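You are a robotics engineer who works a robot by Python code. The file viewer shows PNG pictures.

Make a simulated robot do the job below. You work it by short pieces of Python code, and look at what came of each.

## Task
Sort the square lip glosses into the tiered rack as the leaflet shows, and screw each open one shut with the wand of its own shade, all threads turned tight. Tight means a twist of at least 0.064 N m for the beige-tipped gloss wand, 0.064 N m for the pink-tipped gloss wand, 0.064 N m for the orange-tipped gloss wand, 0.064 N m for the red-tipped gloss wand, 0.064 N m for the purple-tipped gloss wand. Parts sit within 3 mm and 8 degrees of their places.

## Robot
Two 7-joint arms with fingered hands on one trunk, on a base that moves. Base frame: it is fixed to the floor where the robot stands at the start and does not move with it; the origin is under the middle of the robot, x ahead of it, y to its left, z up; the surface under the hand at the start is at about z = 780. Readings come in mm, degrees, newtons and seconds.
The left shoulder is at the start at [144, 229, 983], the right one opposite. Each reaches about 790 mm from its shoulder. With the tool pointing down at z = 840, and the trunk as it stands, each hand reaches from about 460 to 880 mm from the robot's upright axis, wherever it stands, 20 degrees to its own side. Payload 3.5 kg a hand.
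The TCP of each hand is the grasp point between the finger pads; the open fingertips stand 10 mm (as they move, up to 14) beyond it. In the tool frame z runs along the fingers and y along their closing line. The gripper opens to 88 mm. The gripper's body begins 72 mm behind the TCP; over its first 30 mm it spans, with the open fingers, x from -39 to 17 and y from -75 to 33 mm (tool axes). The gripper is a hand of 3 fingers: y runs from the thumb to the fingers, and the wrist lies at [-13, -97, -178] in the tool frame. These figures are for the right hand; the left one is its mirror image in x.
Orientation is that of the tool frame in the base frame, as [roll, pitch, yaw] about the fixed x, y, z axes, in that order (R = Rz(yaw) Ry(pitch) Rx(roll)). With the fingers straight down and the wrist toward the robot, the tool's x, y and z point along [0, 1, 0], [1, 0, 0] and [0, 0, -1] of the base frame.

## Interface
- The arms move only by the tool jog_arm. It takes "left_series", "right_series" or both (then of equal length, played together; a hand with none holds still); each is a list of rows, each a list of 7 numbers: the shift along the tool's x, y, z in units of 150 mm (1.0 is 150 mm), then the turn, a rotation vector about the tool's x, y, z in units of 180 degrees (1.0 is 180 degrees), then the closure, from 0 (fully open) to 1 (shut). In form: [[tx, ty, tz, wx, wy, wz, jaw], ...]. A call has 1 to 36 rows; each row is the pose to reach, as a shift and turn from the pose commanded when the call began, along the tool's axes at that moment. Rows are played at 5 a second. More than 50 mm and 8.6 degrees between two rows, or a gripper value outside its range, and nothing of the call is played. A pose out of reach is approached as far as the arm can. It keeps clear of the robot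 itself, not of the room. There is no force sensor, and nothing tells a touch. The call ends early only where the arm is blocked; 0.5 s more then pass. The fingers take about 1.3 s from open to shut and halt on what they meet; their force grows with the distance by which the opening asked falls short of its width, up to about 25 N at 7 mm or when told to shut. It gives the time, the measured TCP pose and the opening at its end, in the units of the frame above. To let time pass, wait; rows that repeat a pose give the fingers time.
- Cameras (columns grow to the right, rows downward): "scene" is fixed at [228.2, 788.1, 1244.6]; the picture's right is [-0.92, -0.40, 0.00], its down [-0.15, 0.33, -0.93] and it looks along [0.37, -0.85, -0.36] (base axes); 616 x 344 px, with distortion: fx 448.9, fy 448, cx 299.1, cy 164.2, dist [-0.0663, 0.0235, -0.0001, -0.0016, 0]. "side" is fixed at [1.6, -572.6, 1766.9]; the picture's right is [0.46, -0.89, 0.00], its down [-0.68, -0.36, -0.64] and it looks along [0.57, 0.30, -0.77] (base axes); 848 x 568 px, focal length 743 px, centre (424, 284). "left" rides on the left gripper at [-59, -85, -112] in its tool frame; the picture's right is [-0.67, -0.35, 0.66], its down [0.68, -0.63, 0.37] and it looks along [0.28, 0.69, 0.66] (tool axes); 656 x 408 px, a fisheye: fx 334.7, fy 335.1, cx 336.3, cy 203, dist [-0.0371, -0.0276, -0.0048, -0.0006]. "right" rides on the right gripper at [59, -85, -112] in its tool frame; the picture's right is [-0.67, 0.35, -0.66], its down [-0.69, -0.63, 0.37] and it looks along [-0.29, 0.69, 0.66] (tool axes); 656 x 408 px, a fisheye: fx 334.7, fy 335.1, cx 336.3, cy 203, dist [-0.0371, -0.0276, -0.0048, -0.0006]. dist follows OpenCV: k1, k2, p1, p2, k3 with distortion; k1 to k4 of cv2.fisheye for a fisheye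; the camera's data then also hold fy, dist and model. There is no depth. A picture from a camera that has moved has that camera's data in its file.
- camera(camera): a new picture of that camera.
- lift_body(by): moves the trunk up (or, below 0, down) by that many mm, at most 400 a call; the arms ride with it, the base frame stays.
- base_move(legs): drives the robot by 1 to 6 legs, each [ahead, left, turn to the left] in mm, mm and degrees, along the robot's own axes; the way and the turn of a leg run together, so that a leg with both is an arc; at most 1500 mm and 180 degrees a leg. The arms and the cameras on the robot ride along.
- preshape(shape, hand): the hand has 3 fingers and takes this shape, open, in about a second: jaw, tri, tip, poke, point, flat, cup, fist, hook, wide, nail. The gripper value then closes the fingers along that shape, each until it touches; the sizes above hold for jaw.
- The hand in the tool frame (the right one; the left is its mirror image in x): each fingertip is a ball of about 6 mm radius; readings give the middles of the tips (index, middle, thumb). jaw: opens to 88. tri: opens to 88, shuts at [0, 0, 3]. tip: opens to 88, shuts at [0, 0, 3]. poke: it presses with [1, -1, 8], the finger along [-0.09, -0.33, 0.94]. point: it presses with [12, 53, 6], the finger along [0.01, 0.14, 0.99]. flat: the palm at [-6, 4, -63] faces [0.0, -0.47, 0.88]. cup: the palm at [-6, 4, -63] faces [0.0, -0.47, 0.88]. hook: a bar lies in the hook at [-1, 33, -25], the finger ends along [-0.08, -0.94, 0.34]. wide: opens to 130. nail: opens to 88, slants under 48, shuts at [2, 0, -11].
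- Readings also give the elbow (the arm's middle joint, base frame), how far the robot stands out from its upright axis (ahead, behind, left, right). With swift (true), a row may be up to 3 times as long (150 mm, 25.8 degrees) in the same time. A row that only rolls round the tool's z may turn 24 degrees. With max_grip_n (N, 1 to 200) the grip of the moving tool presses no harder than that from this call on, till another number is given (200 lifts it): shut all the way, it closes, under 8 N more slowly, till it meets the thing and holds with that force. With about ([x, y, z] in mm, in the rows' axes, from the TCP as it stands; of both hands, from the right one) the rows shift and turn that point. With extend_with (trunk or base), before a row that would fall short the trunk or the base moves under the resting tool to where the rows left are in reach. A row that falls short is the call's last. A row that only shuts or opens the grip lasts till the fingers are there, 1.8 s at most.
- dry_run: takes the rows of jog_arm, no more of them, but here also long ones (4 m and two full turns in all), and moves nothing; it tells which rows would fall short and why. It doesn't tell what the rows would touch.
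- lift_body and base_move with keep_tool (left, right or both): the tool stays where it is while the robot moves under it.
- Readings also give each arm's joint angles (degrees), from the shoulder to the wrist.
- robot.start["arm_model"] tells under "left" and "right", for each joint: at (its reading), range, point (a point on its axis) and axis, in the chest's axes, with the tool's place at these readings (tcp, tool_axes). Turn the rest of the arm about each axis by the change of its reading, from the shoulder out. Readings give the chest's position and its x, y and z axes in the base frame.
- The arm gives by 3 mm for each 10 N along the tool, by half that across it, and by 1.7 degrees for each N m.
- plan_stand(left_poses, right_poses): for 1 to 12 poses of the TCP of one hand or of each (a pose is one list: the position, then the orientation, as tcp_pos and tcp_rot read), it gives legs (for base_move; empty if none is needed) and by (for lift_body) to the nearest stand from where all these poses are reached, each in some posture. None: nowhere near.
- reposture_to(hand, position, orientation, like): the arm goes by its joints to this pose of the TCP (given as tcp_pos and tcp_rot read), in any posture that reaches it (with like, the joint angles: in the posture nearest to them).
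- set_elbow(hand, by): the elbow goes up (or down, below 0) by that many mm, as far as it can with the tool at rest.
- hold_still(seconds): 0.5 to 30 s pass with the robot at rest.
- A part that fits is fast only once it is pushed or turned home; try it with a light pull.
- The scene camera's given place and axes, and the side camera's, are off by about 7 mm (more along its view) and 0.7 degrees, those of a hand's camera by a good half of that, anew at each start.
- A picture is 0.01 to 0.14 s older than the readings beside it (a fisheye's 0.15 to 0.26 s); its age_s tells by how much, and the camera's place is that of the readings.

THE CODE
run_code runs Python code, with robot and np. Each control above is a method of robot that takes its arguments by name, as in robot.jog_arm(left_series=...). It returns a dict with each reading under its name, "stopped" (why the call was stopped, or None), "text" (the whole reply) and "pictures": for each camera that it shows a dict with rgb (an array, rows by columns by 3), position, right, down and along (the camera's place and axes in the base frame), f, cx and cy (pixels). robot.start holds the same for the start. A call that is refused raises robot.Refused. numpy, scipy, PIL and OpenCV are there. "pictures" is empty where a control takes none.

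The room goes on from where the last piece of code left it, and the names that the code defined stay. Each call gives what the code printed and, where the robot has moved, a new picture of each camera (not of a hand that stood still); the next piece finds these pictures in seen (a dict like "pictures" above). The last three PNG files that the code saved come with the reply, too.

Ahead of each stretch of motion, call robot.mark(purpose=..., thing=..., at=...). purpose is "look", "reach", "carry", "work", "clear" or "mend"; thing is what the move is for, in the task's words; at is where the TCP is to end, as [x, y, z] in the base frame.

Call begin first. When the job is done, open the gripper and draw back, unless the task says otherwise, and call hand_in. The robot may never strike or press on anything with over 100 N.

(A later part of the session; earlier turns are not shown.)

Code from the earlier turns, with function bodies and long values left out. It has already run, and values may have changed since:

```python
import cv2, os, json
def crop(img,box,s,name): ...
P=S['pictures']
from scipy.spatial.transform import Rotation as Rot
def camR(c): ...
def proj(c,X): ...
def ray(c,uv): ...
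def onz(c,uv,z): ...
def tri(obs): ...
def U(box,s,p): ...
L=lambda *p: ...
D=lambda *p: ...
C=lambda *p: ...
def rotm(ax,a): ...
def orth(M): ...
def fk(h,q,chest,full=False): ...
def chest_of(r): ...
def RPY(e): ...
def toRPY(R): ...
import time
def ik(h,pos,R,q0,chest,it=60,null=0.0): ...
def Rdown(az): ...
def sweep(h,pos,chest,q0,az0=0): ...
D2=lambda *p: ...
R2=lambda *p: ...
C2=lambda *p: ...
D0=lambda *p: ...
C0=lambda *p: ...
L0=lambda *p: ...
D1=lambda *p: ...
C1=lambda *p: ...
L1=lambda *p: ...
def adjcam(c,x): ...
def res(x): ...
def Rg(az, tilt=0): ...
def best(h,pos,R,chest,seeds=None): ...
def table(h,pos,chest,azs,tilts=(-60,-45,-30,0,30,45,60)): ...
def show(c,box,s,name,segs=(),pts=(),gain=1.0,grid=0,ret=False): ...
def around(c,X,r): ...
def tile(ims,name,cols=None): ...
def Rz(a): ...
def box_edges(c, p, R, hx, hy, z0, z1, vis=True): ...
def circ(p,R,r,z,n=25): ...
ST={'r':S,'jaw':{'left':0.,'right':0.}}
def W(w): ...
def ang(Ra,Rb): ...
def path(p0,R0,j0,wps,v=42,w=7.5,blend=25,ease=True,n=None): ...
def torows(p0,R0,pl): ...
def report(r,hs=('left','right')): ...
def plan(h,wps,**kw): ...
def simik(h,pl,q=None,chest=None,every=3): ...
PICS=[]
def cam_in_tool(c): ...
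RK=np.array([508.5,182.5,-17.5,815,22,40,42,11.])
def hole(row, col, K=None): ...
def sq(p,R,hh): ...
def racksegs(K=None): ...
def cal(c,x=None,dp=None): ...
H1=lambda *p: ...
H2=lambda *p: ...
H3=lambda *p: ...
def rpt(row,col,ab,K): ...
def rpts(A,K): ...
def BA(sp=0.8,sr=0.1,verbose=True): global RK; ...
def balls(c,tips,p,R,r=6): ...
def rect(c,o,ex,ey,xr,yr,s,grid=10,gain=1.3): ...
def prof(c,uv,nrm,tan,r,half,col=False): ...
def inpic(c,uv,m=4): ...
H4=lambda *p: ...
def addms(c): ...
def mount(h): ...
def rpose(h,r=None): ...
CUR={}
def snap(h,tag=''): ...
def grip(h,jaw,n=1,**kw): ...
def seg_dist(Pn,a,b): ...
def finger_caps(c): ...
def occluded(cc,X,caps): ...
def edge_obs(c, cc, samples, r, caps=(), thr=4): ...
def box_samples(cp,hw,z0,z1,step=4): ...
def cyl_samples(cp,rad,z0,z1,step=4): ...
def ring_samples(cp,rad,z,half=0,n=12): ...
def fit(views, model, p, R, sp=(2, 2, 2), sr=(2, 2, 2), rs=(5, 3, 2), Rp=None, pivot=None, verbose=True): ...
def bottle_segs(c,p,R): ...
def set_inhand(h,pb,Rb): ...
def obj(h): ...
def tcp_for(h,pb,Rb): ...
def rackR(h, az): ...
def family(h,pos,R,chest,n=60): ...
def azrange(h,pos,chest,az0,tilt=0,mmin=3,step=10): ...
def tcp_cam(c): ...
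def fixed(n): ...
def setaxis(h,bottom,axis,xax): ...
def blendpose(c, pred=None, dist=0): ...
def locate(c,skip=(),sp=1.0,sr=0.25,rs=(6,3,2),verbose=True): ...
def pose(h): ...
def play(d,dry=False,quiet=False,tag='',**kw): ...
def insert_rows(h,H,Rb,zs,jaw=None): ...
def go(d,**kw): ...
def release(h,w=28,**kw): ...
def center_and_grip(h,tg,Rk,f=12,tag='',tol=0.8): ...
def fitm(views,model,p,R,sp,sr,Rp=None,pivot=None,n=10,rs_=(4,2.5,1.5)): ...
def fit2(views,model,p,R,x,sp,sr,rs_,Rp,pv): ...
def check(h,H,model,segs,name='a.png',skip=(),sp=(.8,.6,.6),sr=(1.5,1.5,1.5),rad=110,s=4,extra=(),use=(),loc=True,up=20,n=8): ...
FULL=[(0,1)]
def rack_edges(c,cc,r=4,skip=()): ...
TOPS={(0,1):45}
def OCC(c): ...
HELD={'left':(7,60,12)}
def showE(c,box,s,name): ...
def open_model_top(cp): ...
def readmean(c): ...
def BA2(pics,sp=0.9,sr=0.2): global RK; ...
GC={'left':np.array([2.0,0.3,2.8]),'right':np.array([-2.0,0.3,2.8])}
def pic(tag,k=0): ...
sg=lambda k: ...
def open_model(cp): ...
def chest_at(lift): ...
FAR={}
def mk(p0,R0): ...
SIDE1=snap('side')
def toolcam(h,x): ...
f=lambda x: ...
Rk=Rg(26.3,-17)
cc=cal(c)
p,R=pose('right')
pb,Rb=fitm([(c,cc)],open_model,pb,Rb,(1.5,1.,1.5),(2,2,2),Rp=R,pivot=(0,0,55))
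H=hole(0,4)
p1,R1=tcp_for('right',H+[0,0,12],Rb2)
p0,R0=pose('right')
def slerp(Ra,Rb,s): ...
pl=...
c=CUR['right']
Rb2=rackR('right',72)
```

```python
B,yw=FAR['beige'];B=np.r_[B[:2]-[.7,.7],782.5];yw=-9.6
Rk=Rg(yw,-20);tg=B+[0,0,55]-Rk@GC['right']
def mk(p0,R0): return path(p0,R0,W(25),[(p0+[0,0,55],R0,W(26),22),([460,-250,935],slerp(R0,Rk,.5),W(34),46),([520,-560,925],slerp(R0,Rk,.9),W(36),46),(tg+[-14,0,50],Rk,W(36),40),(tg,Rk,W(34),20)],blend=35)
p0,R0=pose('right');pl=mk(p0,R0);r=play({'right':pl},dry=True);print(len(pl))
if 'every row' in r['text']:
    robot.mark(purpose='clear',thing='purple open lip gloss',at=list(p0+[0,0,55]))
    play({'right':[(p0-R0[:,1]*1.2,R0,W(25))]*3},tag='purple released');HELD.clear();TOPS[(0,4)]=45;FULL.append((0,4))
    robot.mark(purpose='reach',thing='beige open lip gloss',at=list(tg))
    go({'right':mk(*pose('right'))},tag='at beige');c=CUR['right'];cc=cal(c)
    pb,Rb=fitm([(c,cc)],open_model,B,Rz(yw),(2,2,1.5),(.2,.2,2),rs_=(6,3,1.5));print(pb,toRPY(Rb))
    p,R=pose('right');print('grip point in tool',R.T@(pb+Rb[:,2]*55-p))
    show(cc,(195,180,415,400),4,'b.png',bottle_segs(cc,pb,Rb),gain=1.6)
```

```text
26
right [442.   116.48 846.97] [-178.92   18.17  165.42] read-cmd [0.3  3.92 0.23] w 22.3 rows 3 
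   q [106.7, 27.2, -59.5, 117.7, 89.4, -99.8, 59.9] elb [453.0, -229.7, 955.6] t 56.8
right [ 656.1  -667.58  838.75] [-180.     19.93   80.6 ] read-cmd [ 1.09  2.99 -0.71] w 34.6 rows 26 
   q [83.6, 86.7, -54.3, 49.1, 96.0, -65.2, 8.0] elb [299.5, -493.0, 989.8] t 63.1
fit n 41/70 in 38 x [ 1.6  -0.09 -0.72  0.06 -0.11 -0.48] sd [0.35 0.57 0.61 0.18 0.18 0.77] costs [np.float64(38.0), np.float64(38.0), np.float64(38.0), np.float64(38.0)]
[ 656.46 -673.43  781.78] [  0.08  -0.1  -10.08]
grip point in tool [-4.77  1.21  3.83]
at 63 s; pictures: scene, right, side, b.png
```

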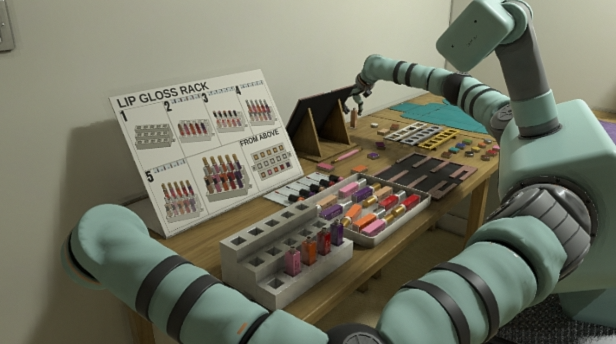

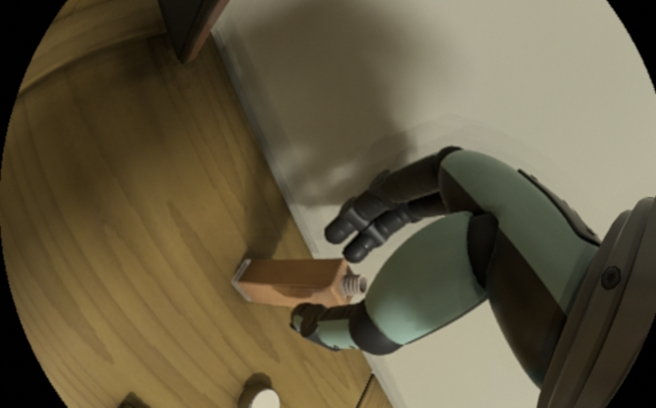

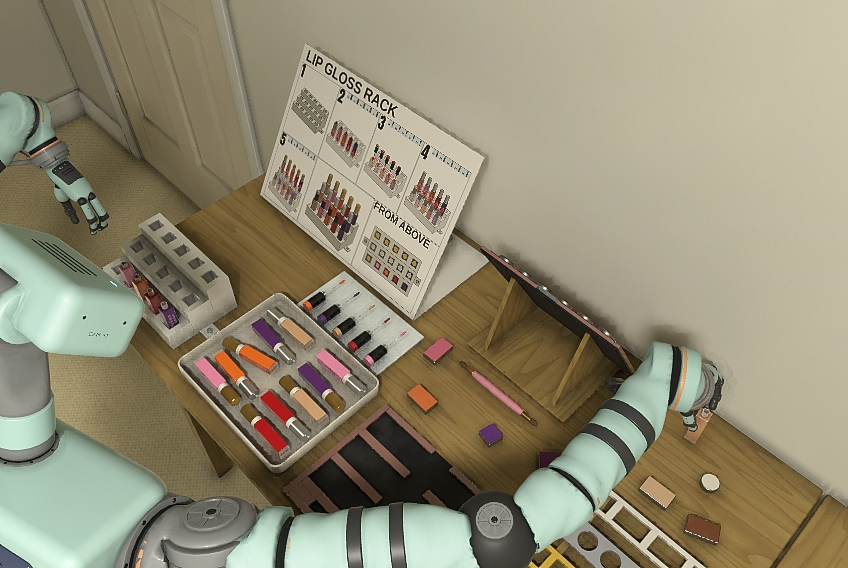

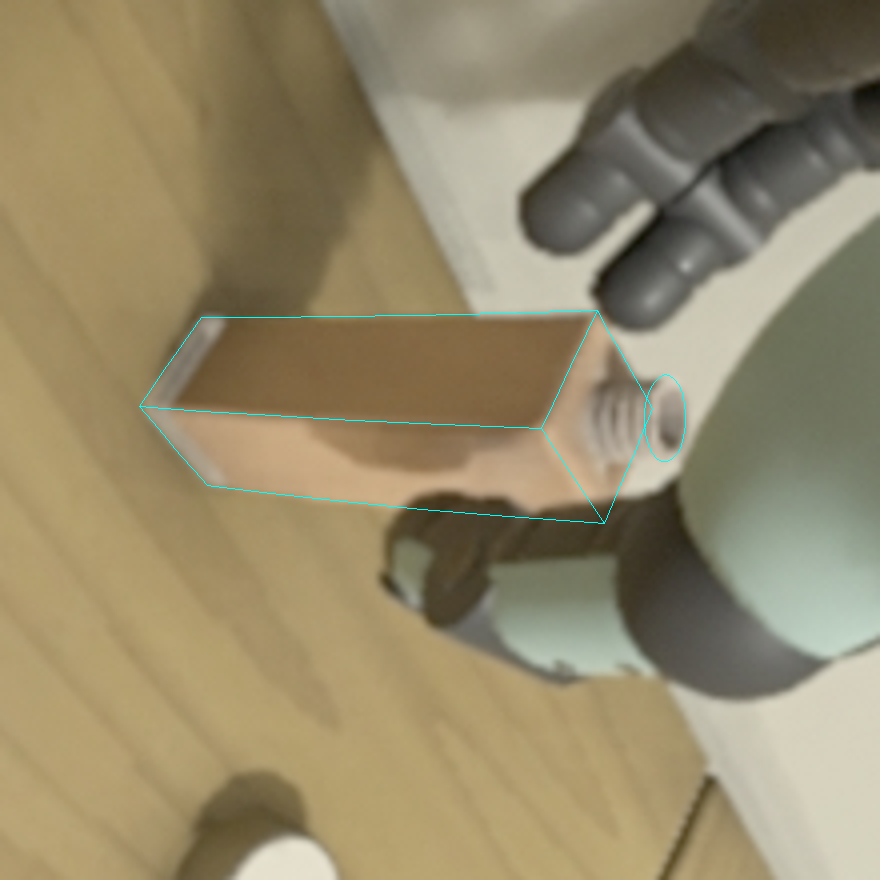

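```python
GC['right']=np.array([-2.0,0.9,2.8])
Rk=Rg(-9.8,-20)
center_and_grip('right',pb+[0,0,55]-Rk@GC['right'],Rk,tag='beige held',tol=1.0)
c=CUR['right'];cc=cal(c);p,R=pose('right')
a=np.array([-np.sin(np.radians(20)),0,-np.cos(np.radians(20))]);setaxis('right',GC['right']-55*a,a,[0,1,0])
pb,Rb=fitm([(c,cc)],open_model,*obj('right'),(1.,.7,1.),(1.5,1.5,1.5),Rp=R,pivot=(0,0,55));set_inhand('right',pb,Rb)
show(cc,(195,180,415,400),4,'b.png',bottle_segs(cc,pb,Rb),gain=1.6)
HELD['right']=(7,60,12)
Rb2=rackR('right',72);H=hole(0,0)
p1,R1=tcp_for('right',H+[0,0,12],Rb2);p0,R0=pose('right')
pl=plan('right',[(p0+[-8,0,30],R0,None,22),([560,-620,920],slerp(R0,R1,.1),None),([470,-400,945],slerp(R0,R1,.45),None,46),([450,60,948],R1,None,46),(np.r_[p1[:2],946],R1,None,40),(p1,R1,None,24)],blend=30)
print(len(pl),p1)
robot.mark(purpose='carry',thing='beige open lip gloss',at=list(p1-[0,0,39]))
go({'right':pl},tag='beige over f1')
c=CUR['right'];locate(c,skip=FULL+[(0,0)],sp=2,sr=.4,rs=(8,4,2))
check('right',H,open_model,bottle_segs,skip=FULL+[(0,0)],loc=False,use=('scene',),sp=(1,1,1))
```

```text
right [ 656.23 -670.46  839.22] [-179.95   19.93   80.13] read-cmd [0.53 0.07 1.48] w 14.6 rows 2 
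   q [83.9, 86.3, -54.3, 48.0, 95.8, -65.5, 7.9] elb [302.6, -494.7, 990.3] t 64.5
   tips [[5.1, 11.0, 2.7], [-9.6, 10.8, 3.4], [-0.3, -16.1, 2.0]]
fit n 32/70 in 22 x [-1.02 -0.9   0.77  0.62 -0.73  0.67] sd [0.48 0.49 0.76 0.59 0.66 0.84] costs [np.float64(52.3), np.float64(52.3), np.float64(52.3), np.float64(52.5)]
in hand [15.13 -0.35 55.49] axis [-33.01   0.63 -94.39] xaxis [-1.18 99.99  1.08]
29 [488.26 271.93 885.57]
29 rows; right hand would fall short: row 27, 28, 29 (row 27: the arm would meet the robot's body; short by 11.0 mm and 0.0 degrees; another posture of the arm reaches the last pose; with extend_with the robot looks for a place from which the rows are in reach)
right fingertips at the last pose, as now bent (base frame): [[488.0, 283.0, 880.0], [500.0, 279.0, 884.0], [484.0, 256.0, 882.0]]
Traceback (most recent call last):
  File "code54", line 15, in <module>
    go({'right':pl},tag='beige over f1')
    ~~^^^^^^^^^^^^^^^^^^^^^^^^^^^^^^^^^^
  File "code31", line 5, in go
    if 'every row is in reach' not in r['text']: raise RuntimeError('not in reach')
                                                 ^^^^^^^^^^^^^^^^^^^^^^^^^^^^^^^^^^
RuntimeError: not in reach
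at 64 s; pictures: scene, right, side, b.png
```

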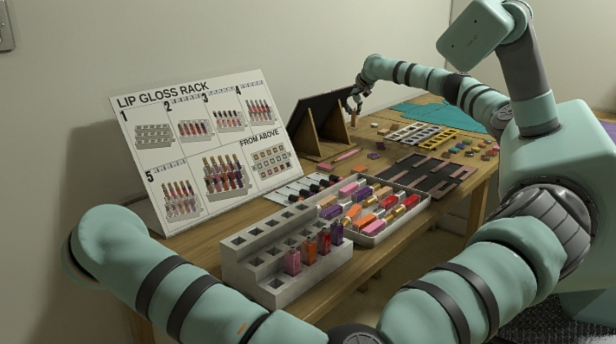

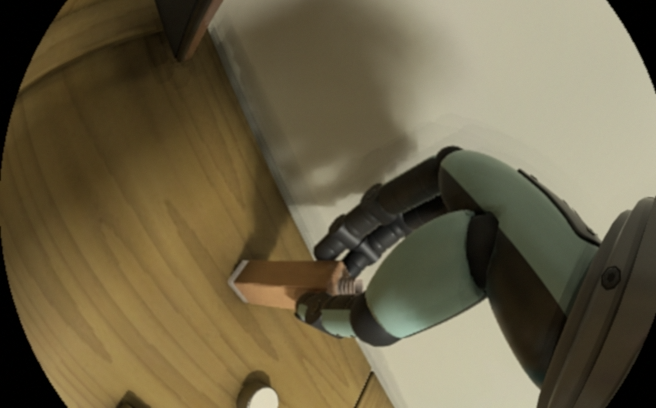

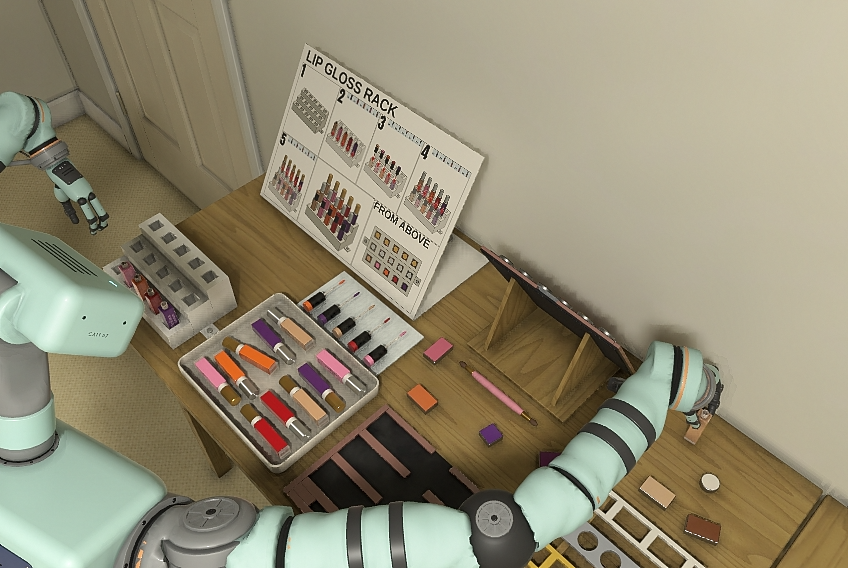

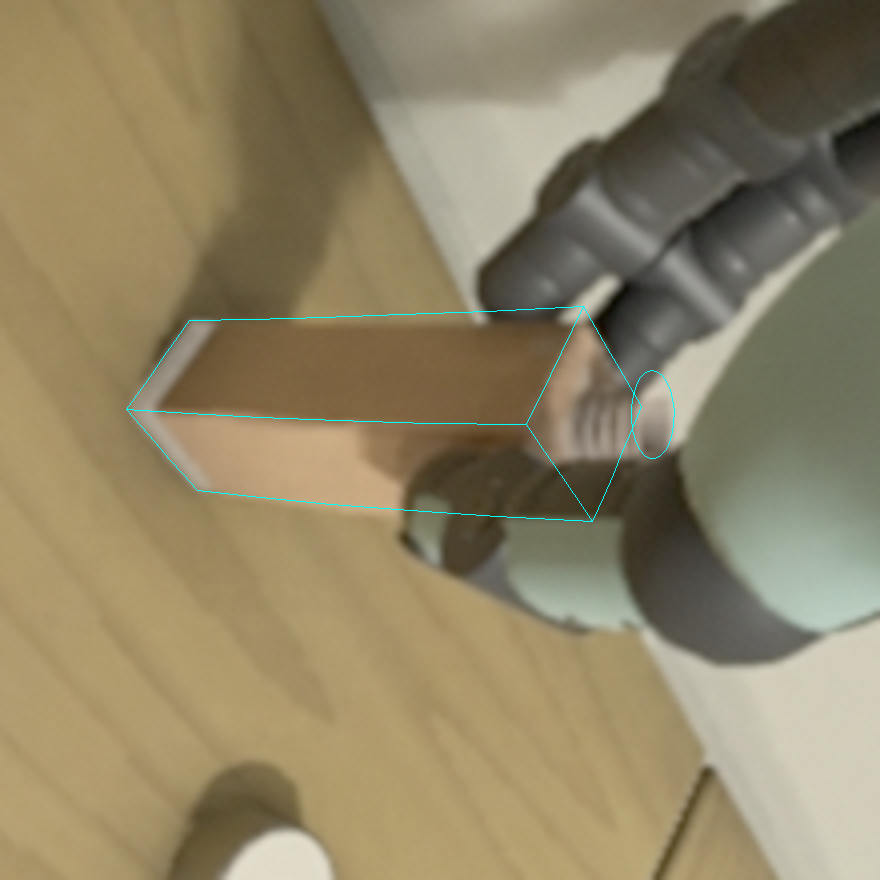

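```python
def tipy(h): 
    t=np.array(ST['r'][h+'_fingertips']);return ((t[0,1]+t[1,1])/2+t[2,1])/2
g=GC['right']+[0,tipy('right'),0];setaxis('right',g-55*a,a,[0,1,0])
pb,Rb=fitm([(c,cc)],open_model,*obj('right'),(1.,1.2,1.),(1.5,1.5,1.5),Rp=R,pivot=(0,0,55),n=14);set_inhand('right',pb,Rb)
show(cc,(195,180,415,400),4,'b.png',bottle_segs(cc,pb,Rb),gain=1.6)
Rb2=rackR('right',72)
PL=lambda p,R:[float(x) for x in np.r_[p,toRPY(R)]]
poses=[PL(*tcp_for('right',H+[0,0,z],Rb2)) for z in(70,12,-27)]
print(robot.plan_stand(right_poses=poses)['text'])
for z in(12,-27): family('right',*tcp_for('right',H+[0,0,z],Rb2),chest_at(0),n=30);print()
family('right',*tcp_for('right',H+[0,0,-27],Rb2),chest_at(120),n=30)
```

```text
fit n 37/70 in 28 x [-0.67 -0.59  0.68 -0.09  1.24  1.48] sd [0.41 0.55 0.74 0.61 0.51 0.85] costs [np.float64(46.7), np.float64(46.7), np.float64(46.8), np.float64(46.9)]
in hand [17.24 -1.71 54.74] axis [-36.21  -1.05 -93.21] xaxis [-2.58 99.97 -0.13]
legs: [[0.0, 75.0, 0.0]]
by: 0.0
   [  99.  -22.  -23.   71.   54. -117.   28.] m 1 elbow [352. -22. 882.]
   [135.   7. -79.  73.  96. -71.  42.] m 30 elbow [ 404.  -90. 1063.]
   [148.   8. -95.  73. 107. -54.  39.] m 22 elbow [ 375.  -81. 1116.]
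   [ 159.    5. -109.   73.  121.  -40.   31.] m 11 elbow [ 339.  -65. 1149.]
   [100. -21. -24.  71. 158. 116. 132.] m 2 elbow [356. -25. 884.]
   [ 114.   -3.  -50.   72. -163.   99.  160.] m 1 elbow [408. -72. 957.]
   [ 144.    8.  -90.   73. -108.   59. -171.] m 1 elbow [ 385.  -85. 1102.]

   [  93.  -23.  -27.   73.   49. -113.   25.] m 0 elbow [344. -28. 854.]
   [143.   6. -95.  74.  99. -54.  44.] m 27 elbow [ 387.  -79. 1090.]
   [ 93. -23. -27.  73. 155. 113. 132.] m 0 elbow [345. -29. 854.]
   [ 112.   -2.  -57.   74. -159.   92.  167.] m 5 elbow [413. -81. 945.]

   [ 74. -21. -37.  54.  38. -78.   8.] m 2 elbow [286. -56. 968.]
   [ 85. -12. -58.  55.  55. -70.  20.] m 11 elbow [ 324.  -76. 1007.]
   [ 93.  -8. -71.  55.  64. -63.  26.] m 15 elbow [ 338.  -80. 1040.]
   [  89.  -10.  -66.   55. -155.   66.  168.] m 4 elbow [ 333.  -79. 1026.]
   [ 124.  -11. -119.   55.  -92.   27. -162.] m 10 elbow [ 315.  -35. 1157.]
   [ 138.  -23. -145.   54.  -11.   11.  158.] m 0 elbow [ 262.   11. 1177.]
at 64 s; pictures: scene, side, b.png
```

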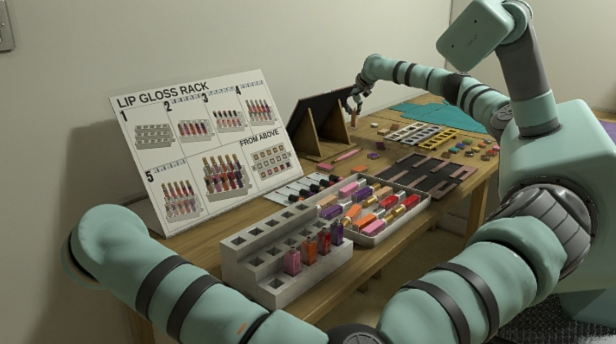

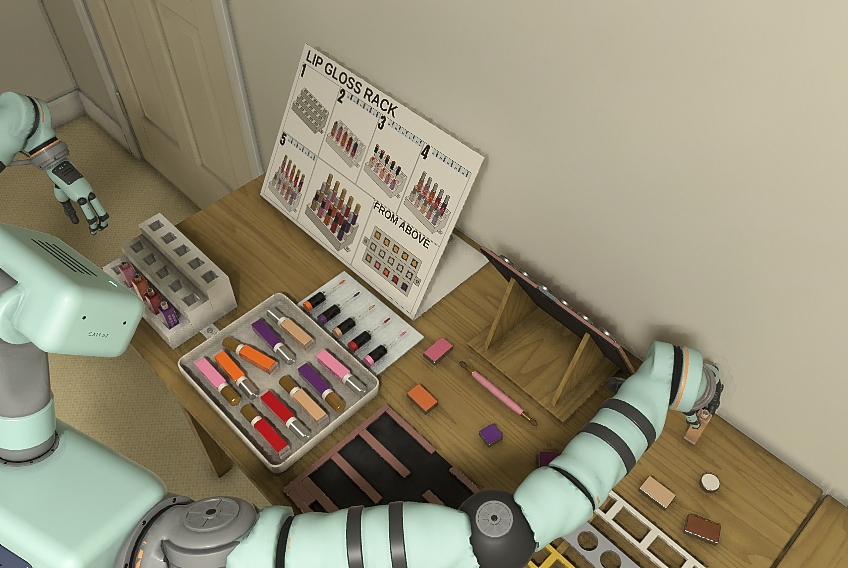

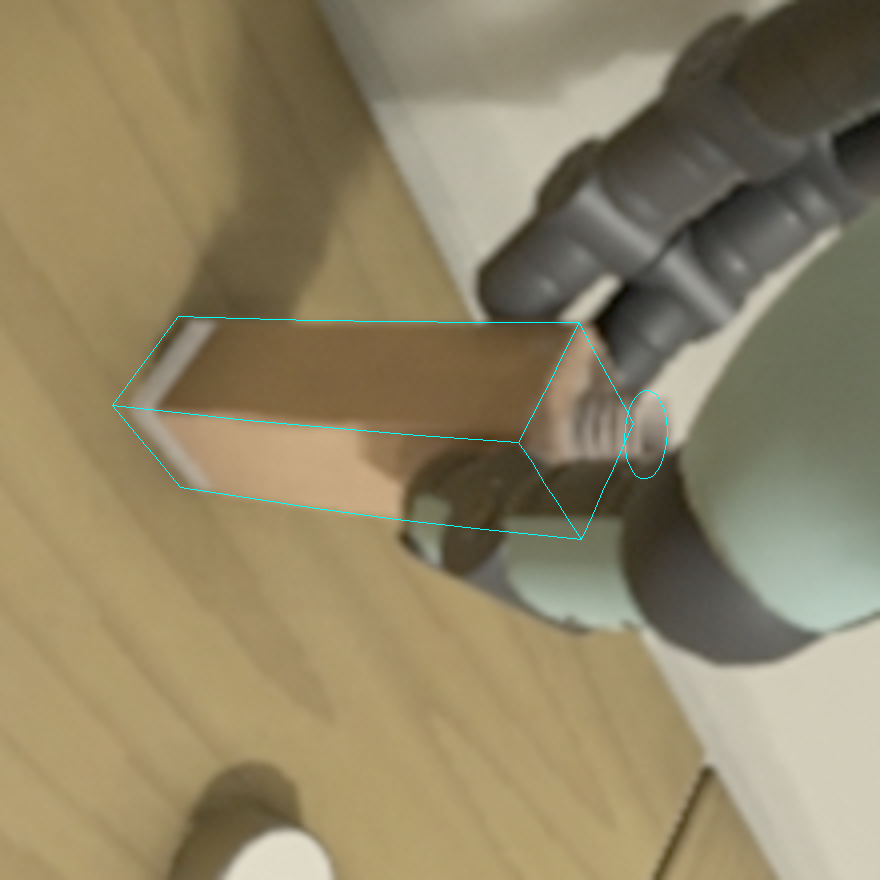

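```python
uu=Rz(RK[2])@[0,1,0];vv=Rz(RK[2])@[1,0,0];ZU=np.array([0,0,1.])
def topview(c,z,ur,vr,s=4,gain=1.2): # picture right = -u, picture down = -v
    return rect(c,np.array([0,0,z]),-uu,-vv,(-ur[1],-ur[0]),(-vr[1],-vr[0]),s,grid=20,gain=gain)
a=topview(cal(P['left']),795,(-90,210),(330,690),4);a.save('a.png')
b=topview(cal(SIDE1),795,(-90,210),(330,690),4);b.save('b.png')
print(hole(0,0)@uu,hole(0,4)@uu,hole(0,0)@vv)
```

```text
406.9459168550009 247.65363687327417 387.16927097522216
at 64 s; pictures: a.png, b.png
```

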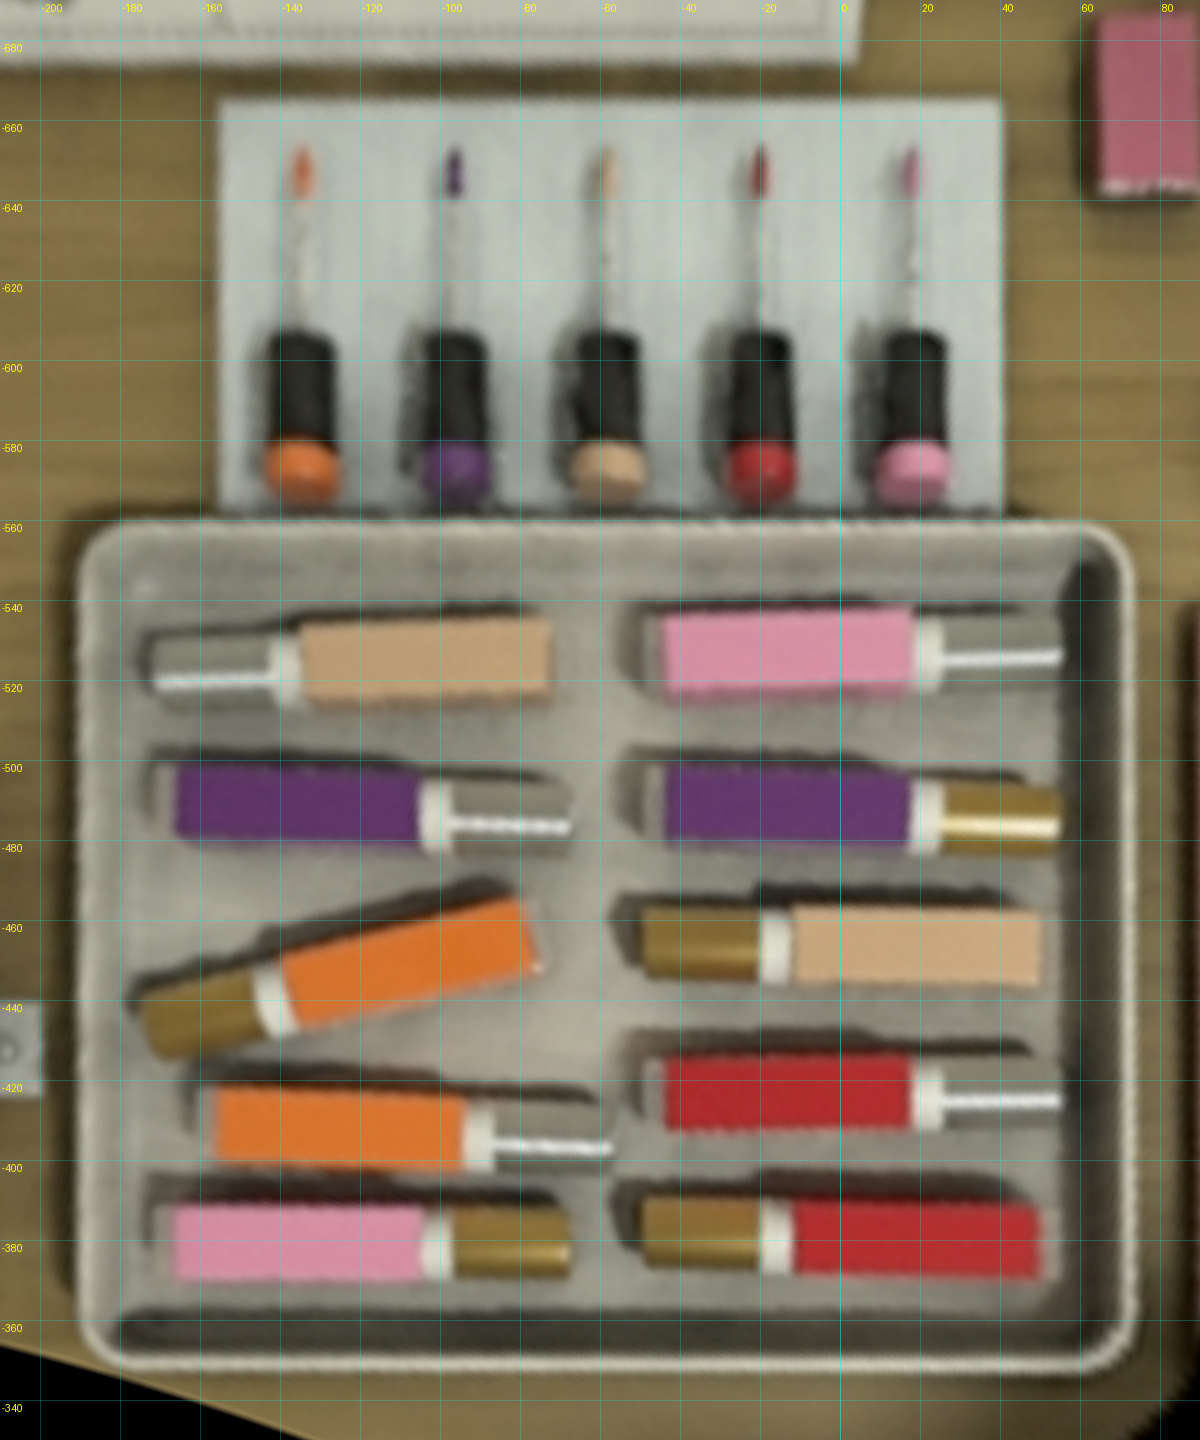

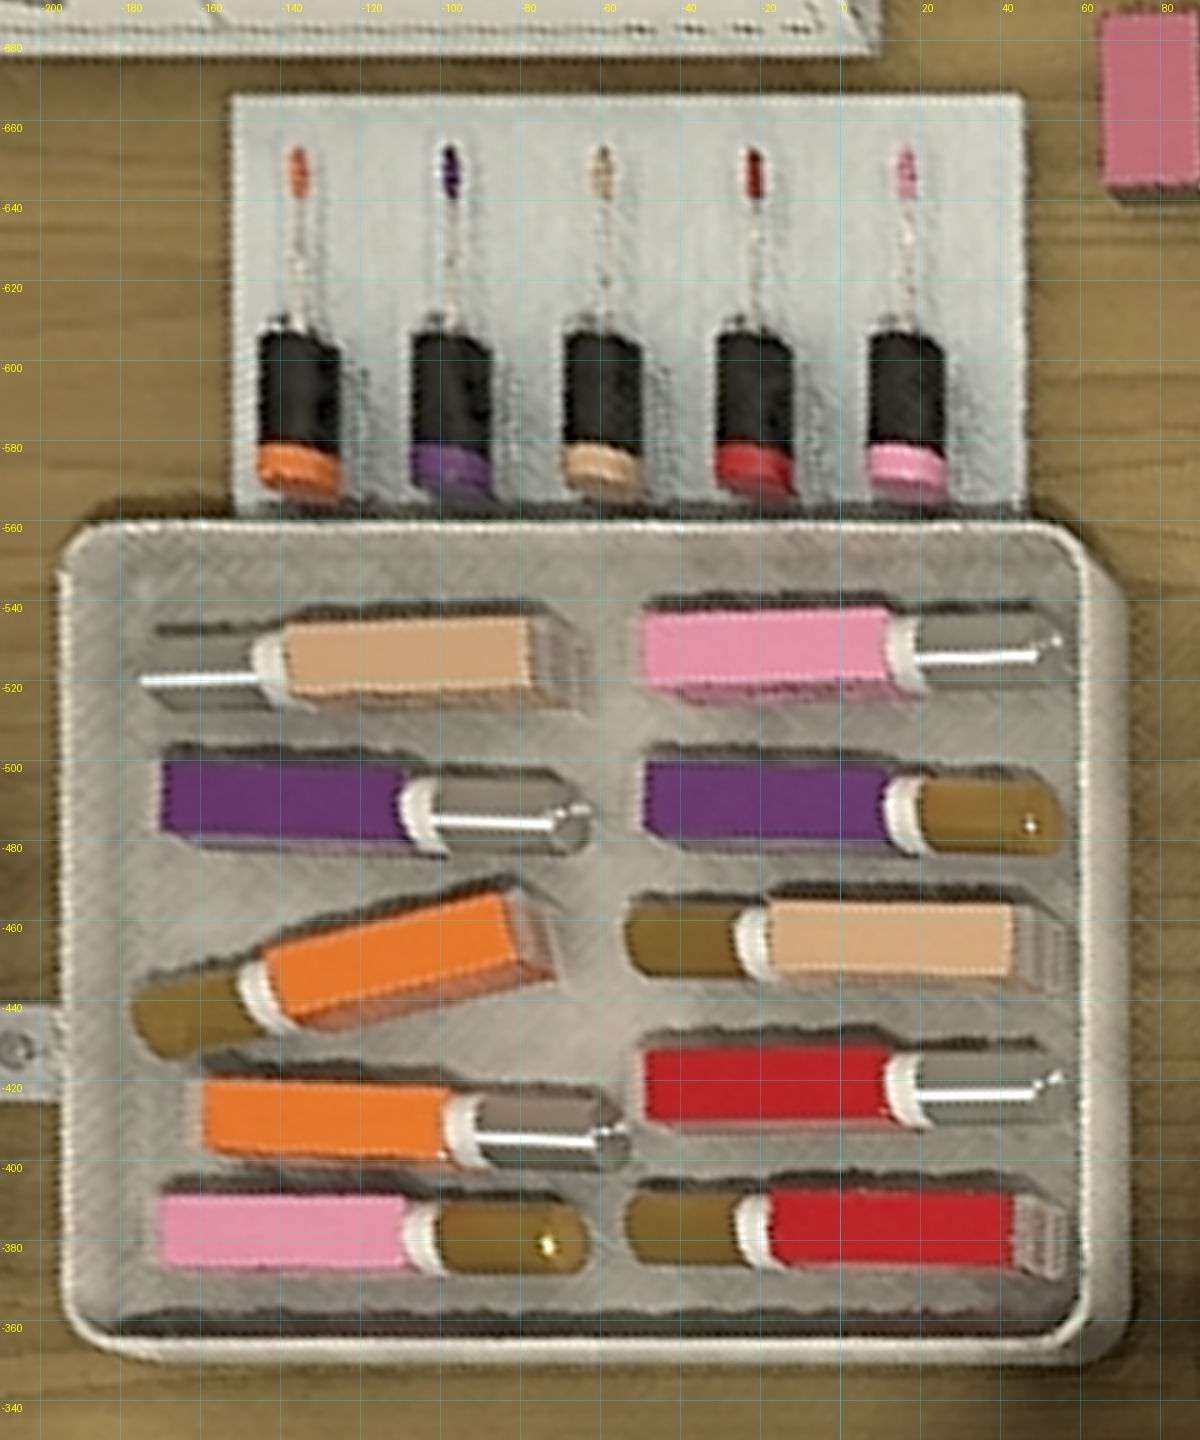

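```python
def UV(u,v,z): return uu*u+vv*v+ZU*z
def stand(dx,dy,hd,lift):
    p,R=chest_at(lift);Q=Rz(hd);return Q@p+[dx,dy,0],Q@R
SD=[np.array([100,40,-50,100,110,-90,40.]),np.array([70,70,-30,110,130,-90,0.]),np.array([100,20,-60,90,70,-80,90.])]
def mg(h,p,R,c2):
    b=best(h,p,R,c2,SD);return f'{int(b[0])}/{int(b[1][1])}'
def azr(h,pos,c2,az0):
    b=best(h,pos,Rg(az0),c2,SD)
    if b[0]<3: return None
    out=[]
    for sg in(-1,1):
        q=b[1];az=az0
        while abs(az-az0)<200:
            q,e,m=ik(h,np.array(pos,float),Rg(az+sg*10),q,c2,14,0.3)
            if e>3 or m<3: break
            az+=sg*10
        out.append(az)
    return out
t=time.time()
for st in((0,80,0,120),(0,130,0,120),(0,130,0,180),(20,160,-12,120),(20,160,-12,180)):
    c2=stand(*st);print(st)
    print('  beige',mg('right',hole(0,0)+[0,0,30],Rg(72.5,-20),c2),'| wand pick',[mg('right',UV(u,588,797),Rg(72.5,-22),c2) for u in(135,-18)],'wand in',[[mg('right',hole(0,k)+[0,0,z],Rg(-25,68),c2) for z in(65,120)] for k in(0,4)])
    print('  screw L',[azr('left',hole(0,k)+[0,0,68],c2,-70) for k in(0,2,4)],'R',[azr('right',hole(0,k)+[0,0,68],c2,70) for k in(0,2,4)])
    print('  tray capR',[mg('right',UV(u,v,797),Rg(-17.5,22),c2) for u,v in((80,382),(-40,418),(-40,528),(80,487))],'capL',[mg('right',UV(u,v,797),Rg(-17.5,-22),c2) for u,v in((158,522),(162,436),(35,382),(35,455))])
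    print('  in front',[mg('right',hole(r_,k)+[0,0,z],Rg(72.5,-68),c2) for r_,k,z in((1,1,60),(1,1,110),(1,4,60),(2,1,60),(2,4,110))],'side',[mg('right',hole(r_,k)+[0,0,z],Rg(-17.5,68),c2) for r_,k,z in((1,0,60),(2,0,60),(2,0,110),(2,3,60))])
print(time.time()-t)
```

```text
(0, 80, 0, 120)
  beige 33/10 | wand pick ['54/41', '47/56'] wand in [['12/-10', '12/-10'], ['17/3', '11/1']]
  screw L [[-140, 50], [-150, 30], [-160, 30]] R [[-40, 120], [-50, 170], [-40, 170]]
  tray capR ['4/9', '3/27', '24/63', '21/42'] capL ['40/28', '21/22', '1/34', '20/48']
  in front ['35/12', '37/14', '21/25', '39/16', '21/32'] side ['19/-3', '21/-1', '22/0', '31/8']
(0, 130, 0, 120)
  beige 42/19 | wand pick ['54/45', '51/57'] wand in [['18/-4', '17/-5'], ['12/8', '6/7']]
  screw L [[-150, 40], [-160, 40], [-170, 40]] R [[-50, 140], [-50, 170], [-30, 170]]
  tray capR ['2/20', '7/45', '28/70', '20/51'] capL ['42/36', '21/31', '5/50', '19/58']
  in front ['38/17', '34/19', '14/33', '41/20', '15/39'] side ['25/2', '27/4', '27/4', '27/15']
(0, 130, 0, 180)
  beige 35/12 | wand pick ['66/46', '67/45'] wand in [['16/-6', '17/-5'], ['28/7', '19/8']]
  screw L [[-180, 40], [-270, 30], [-270, 20]] R [[-40, 120], [-30, 160], [-20, 270]]
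  tray capR ['18/37', '21/55', '43/56', '36/40'] capL ['49/26', '32/27', '25/15', '35/40']
  in front ['38/15', '41/18', '28/28', '42/19', '26/33'] side ['23/0', '26/3', '27/4', '41/20']
(20, 160, -12, 120)
  beige 33/10 | wand pick ['63/44', '61/46'] wand in [['17/-5', '16/-6'], ['15/10', '9/8']]
  screw L [[-160, 20], [-170, 10], [-180, 0]] R [[-50, 130], [-50, 170], [-50, 160]]
  tray capR ['7/43', '13/67', '35/62', '26/46'] capL ['49/26', '28/24', '12/45', '25/48']
  in front ['36/13', '36/14', '18/27', '39/16', '19/31'] side ['23/0', '24/1', '24/1', '32/14']
(20, 160, -12, 180)
  beige 27/4 | wand pick ['53/30', '59/37'] wand in [['16/-6', '16/-6'], ['31/9', '23/10']]
  screw L [[-270, 30], [-270, 20], [-270, 10]] R [[-30, 110], [-50, 140], [-30, 270]]
  tray capR ['22/37', '28/54', '51/49', '43/36'] capL ['39/16', '42/19', '28/29', '41/33']
  in front ['32/9', '34/11', '31/23', '34/11', '30/26'] side ['22/0', '23/0', '24/1', '41/18']
7.602905511856079
at 64 s; pictures: none, as the robot has not moved
```

```python
p0,R0=pose('right');p1,R1=tcp_for('right',H+[0,0,12],Rb2)
pl=plan('right',[(p0+[-8,0,30],R0,None,22),([560,-620,920],slerp(R0,R1,.1),None),([480,-400,945],slerp(R0,R1,.45),None,46),([475,-200,950],slerp(R0,R1,.8),None,46)],blend=30)
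robot.mark(purpose='carry',thing='beige open lip gloss',at=[488,272,846])
go({'right':pl},tag='beige mid')
r=robot.base_move(legs=[[0,140,0]]);ST['r']=r;CUR.clear();report(r);print(r['robot x, y, heading'])
r=robot.lift_body(by=180,keep_tool='right');ST['r']=r;CUR.clear();print(r['text'])
```

```text
right [ 474.33 -199.78  949.11] [-179.58   21.07  147.35] read-cmd [-0.71  0.24 -0.94] w 13.5 rows 16 
   q [96.5, 96.2, -35.9, 135.6, 121.3, -84.1, 32.2] elb [263.3, -502.9, 1043.5] t 68.7
left [542.6, 541.5, 812.9] [-179.9, 7.8, 0.1] w 33.8 q [62.5, 77.7, -18.5, 73.7, 164.6, -132.6, -22.5] elb [298.3, 635.5, 921.1]
right [475.2, -58.8, 949.9] [-179.5, 21.1, 147.4] w 13.5 q [96.5, 96.2, -35.9, 135.6, 121.3, -84.2, 32.3] elb [261.2, -366.8, 1039.8]
t 70.4 stopped None
[-0.5, 140.5, 0.1]
t: 73.8
left_tcp_pos: [544.5, 540.0, 992.0]
left_tcp_rot: [179.9, 7.8, -0.1]
left_grip_width: 33.8
left_shape: jaw
left_fingertips: [[-5.7, 22.9, 3.7], [8.3, 24.2, 3.3], [0.0, -23.4, 3.6]]
left_joint angles: [70.2, 56.9, -34.3, 38.4, 155.5, -139.1, -34.7]
left_elbow: [300.4, 560.9, 1139.1]
right_tcp_pos: [476.2, -61.1, 948.7]
right_tcp_rot: [-179.6, 21.1, 147.3]
right_grip_width: 12.8
right_shape: jaw
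right_fingertips: [[4.6, 9.5, 1.4], [-10.0, 10.4, 3.5], [1.6, -14.2, 1.6]]
right_joint angles: [57.9, 75.4, -55.4, 126.7, 72.4, -61.3, 25.4]
right_elbow: [220.0, -356.9, 1145.1]
trunk travel left (down, up): [-243.0, 211.0]
robot x, y, heading: [-0.5, 140.3, 0.1]
stands out: [641.0, 230.0, 556.0, 556.0]
chest position: [10.5, 138.9, 1165.4]
chest axes: [[0.9923, -0.0003, -0.1238], [0.0003, 1.0, -0.0003], [0.1238, 0.0002, 0.9923]]
at 74 s; pictures: scene, right, left, side
```

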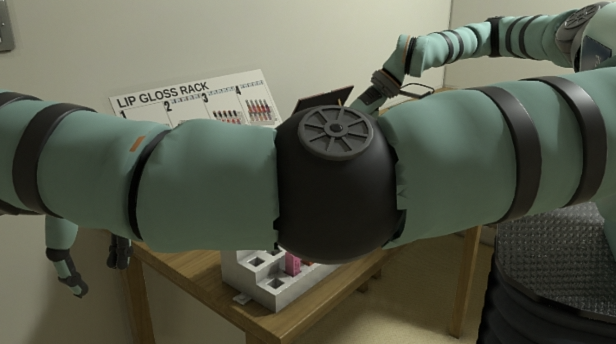

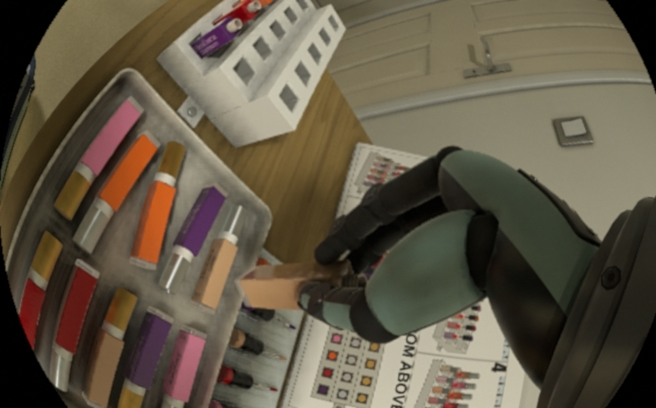

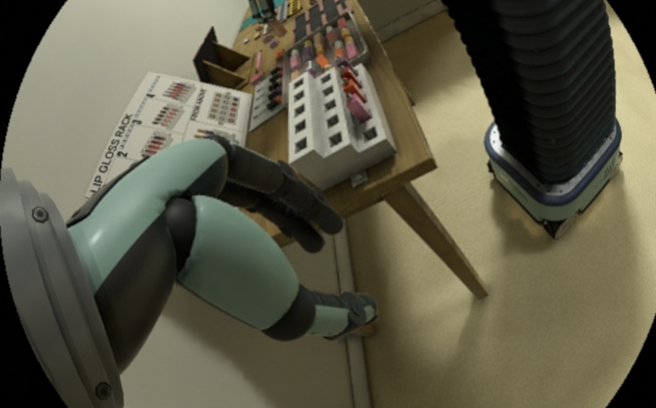

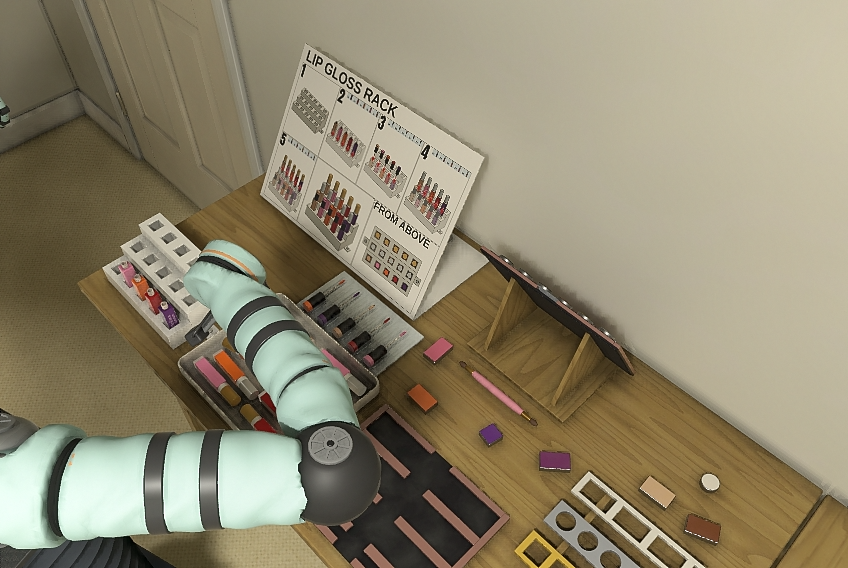

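```python
pose('right');c=CUR['right'];c['tag']='tray view';PICS.append(c);locate(c,skip=FULL,sp=2,sr=.4,rs=(8,4,2))
pose('left');c=CUR['left'];c['tag']='left far';PICS.append(c)
p0,R0=pose('right');p1,R1=tcp_for('right',H+[0,0,12],Rb2)
pl=plan('right',[([462,130,948],R1,None,46),(np.r_[p1[:2],944],R1,None,40),(p1,R1,None,24)],blend=28)
WAIT=np.array([540,470,960.])
pl2=plan('left',[(WAIT,Rg(15),W(30))],w=8.2)
print(len(pl),len(pl2));simik('left',pl2,every=4)
go({'right':pl,'left':pl2},tag='beige over f1')
c=CUR['right'];locate(c,skip=FULL+[(0,0)],sp=2,sr=.4,rs=(8,4,2))
check('right',H,open_model,bottle_segs,skip=FULL+[(0,0)],loc=False,use=('scene',),sp=(1.2,1.2,1.2),n=12)
```

```text
locate n 47 in 39 rms px 0.53 shift from first guess [-2.   -3.06 -0.18 -0.23 -0.19 -0.36]
12 15
0 [544. 537. 991.] [  69.   56.  -31.   40.  152. -137.  -33.] 0.0 12 [ 299.  566. 1132.]
4 [543. 517. 982.] [  49.   62.  -16.   71.  128. -106.  -12.] 0.0 36 [ 240.  610. 1087.]
8 [542. 497. 972.] [ 40.  66. -16.  93. 102. -85.  21.] 0.0 51 [ 202.  633. 1079.]
12 [540. 476. 963.] [ 44.  70. -29. 106.  79. -87.  71.] 0.0 38 [ 206.  636. 1097.]
14 [540. 470. 960.] [ 48.  70. -35. 108.  76. -93.  87.] 0.0 36 [ 217.  631. 1105.]
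right [488.34 278.97 886.49] [-179.42   21.16  164.12] read-cmd [-0.83  4.92  1.05] w 10.1 rows 15 
   q [75.7, 15.2, -70.0, 86.5, 60.6, -68.2, 28.4] elb [349.4, -80.8, 1065.7] t 78.1
left [538.93 470.54 960.95] [-179.99   -0.21  104.97] read-cmd [-1.27  0.64  1.13] w 29.3 rows 15 
   q [50.4, 73.3, -39.9, 109.9, 76.7, -90.3, 89.0] elb [211.7, 635.0, 1124.7] t 78.1
locate n 22 in 13 rms px 0.41 shift from first guess [ 1.31 -3.27  0.04 -0.21  0.07 -0.23]
fit n 15/140 in 11 x [ 0.71  0.17 -0.39  0.98  0.71  0.14] sd [0.49 0.66 0.93 0.67 0.65 1.11] costs [np.float64(131.3), np.float64(131.5), np.float64(132.4), np.float64(132.5)]
in hand [18.59 -2.38 54.1 ] axis [-37.36   0.45 -92.76] xaxis [-2.82 99.95  1.62]
in rack axes: offset [-1.24  0.15 12.88] lean [0.76 1.03] turn -0.6
at 78 s; pictures: scene, right, left, side, a.png
```

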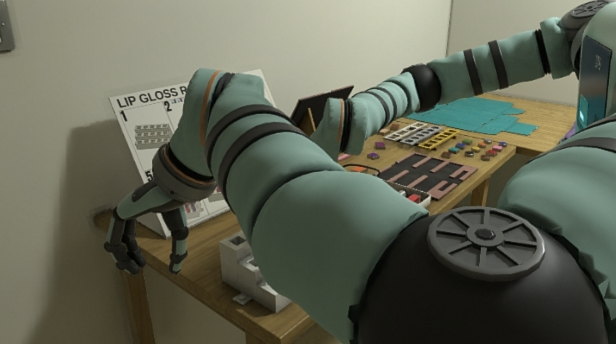

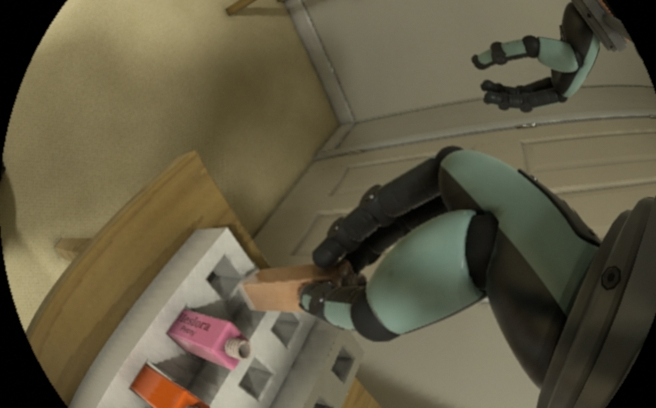

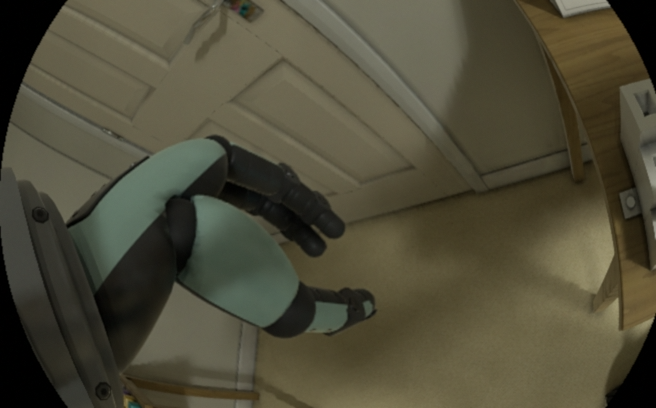

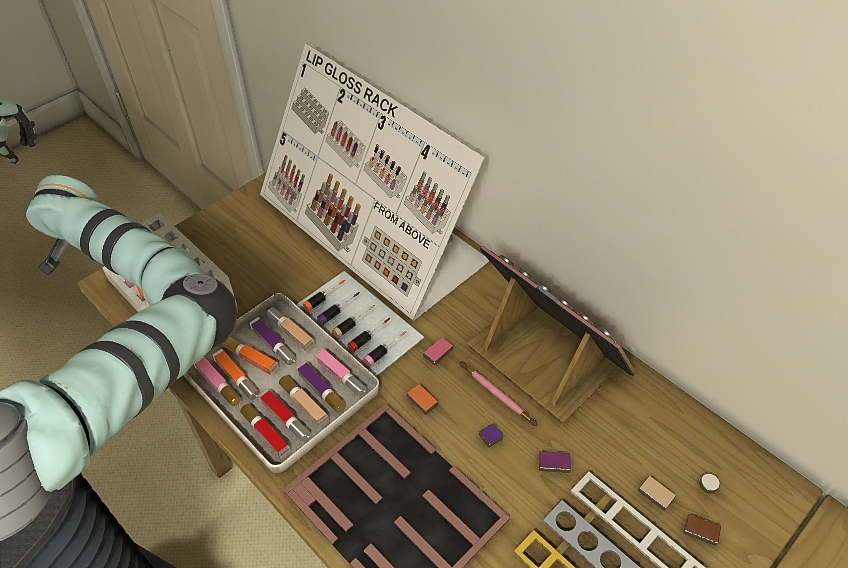

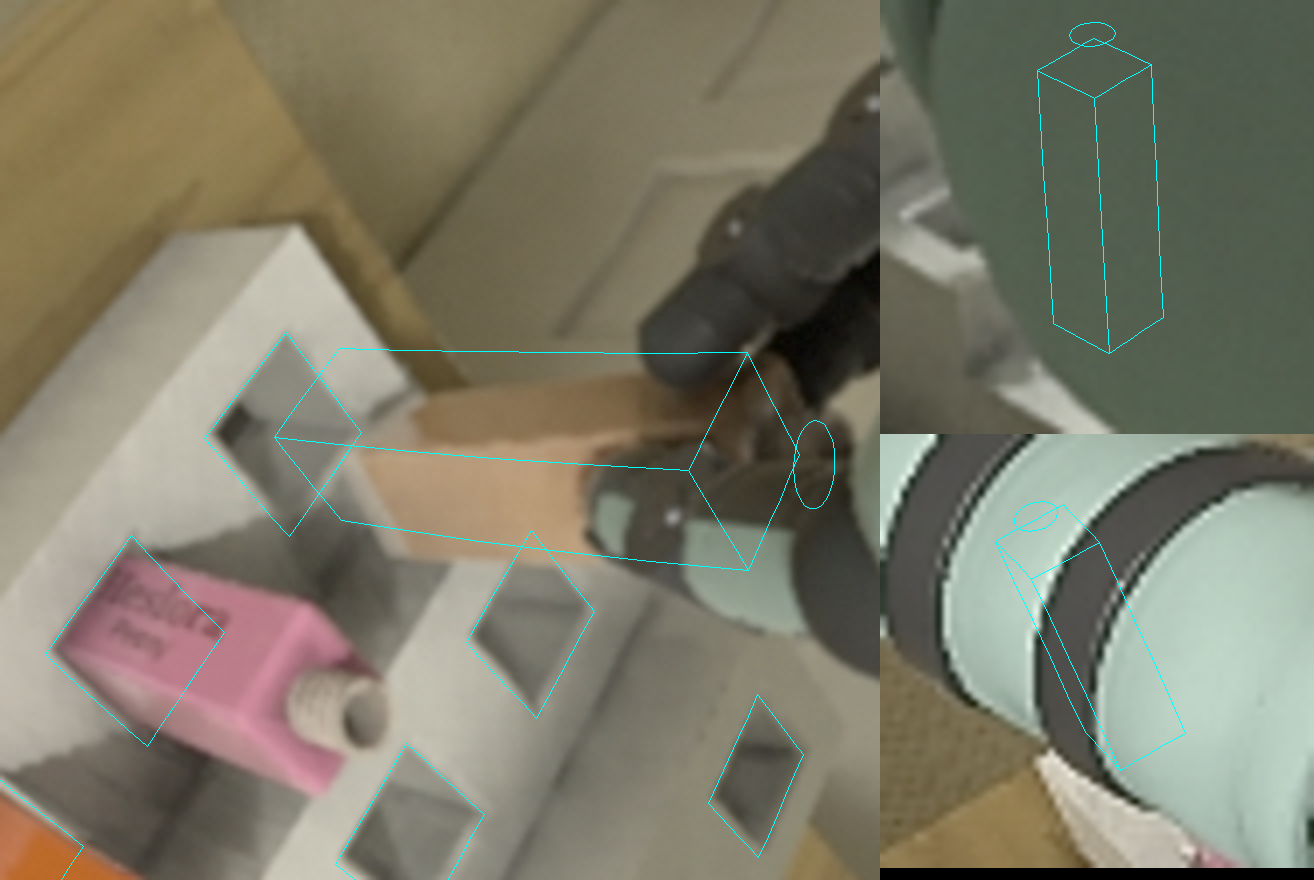

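```python
cs=[pic('beige held'),pic('beige mid'),pic('tray view'),CUR['right']]
tile([show(cal(k),(215,225,385,345),5,'',gain=1.7,ret=True) for k in cs],'a.png',2)
for k in cs: print(k['w'],k['tips'])
```

```text
14.6 [[5.1, 11.0, 2.7], [-9.6, 10.8, 3.4], [-0.3, -16.1, 2.0]]
13.5 [[4.6, 10.7, 3.4], [-9.6, 10.8, 3.4], [0.0, -15.4, 1.9]]
12.8 [[4.6, 9.5, 1.4], [-10.0, 10.4, 3.5], [1.6, -14.2, 1.6]]
10.1 [[5.5, 7.2, 1.4], [-9.6, 9.4, 4.0], [0.3, -14.5, 2.3]]
at 78 s; pictures: a.png
```

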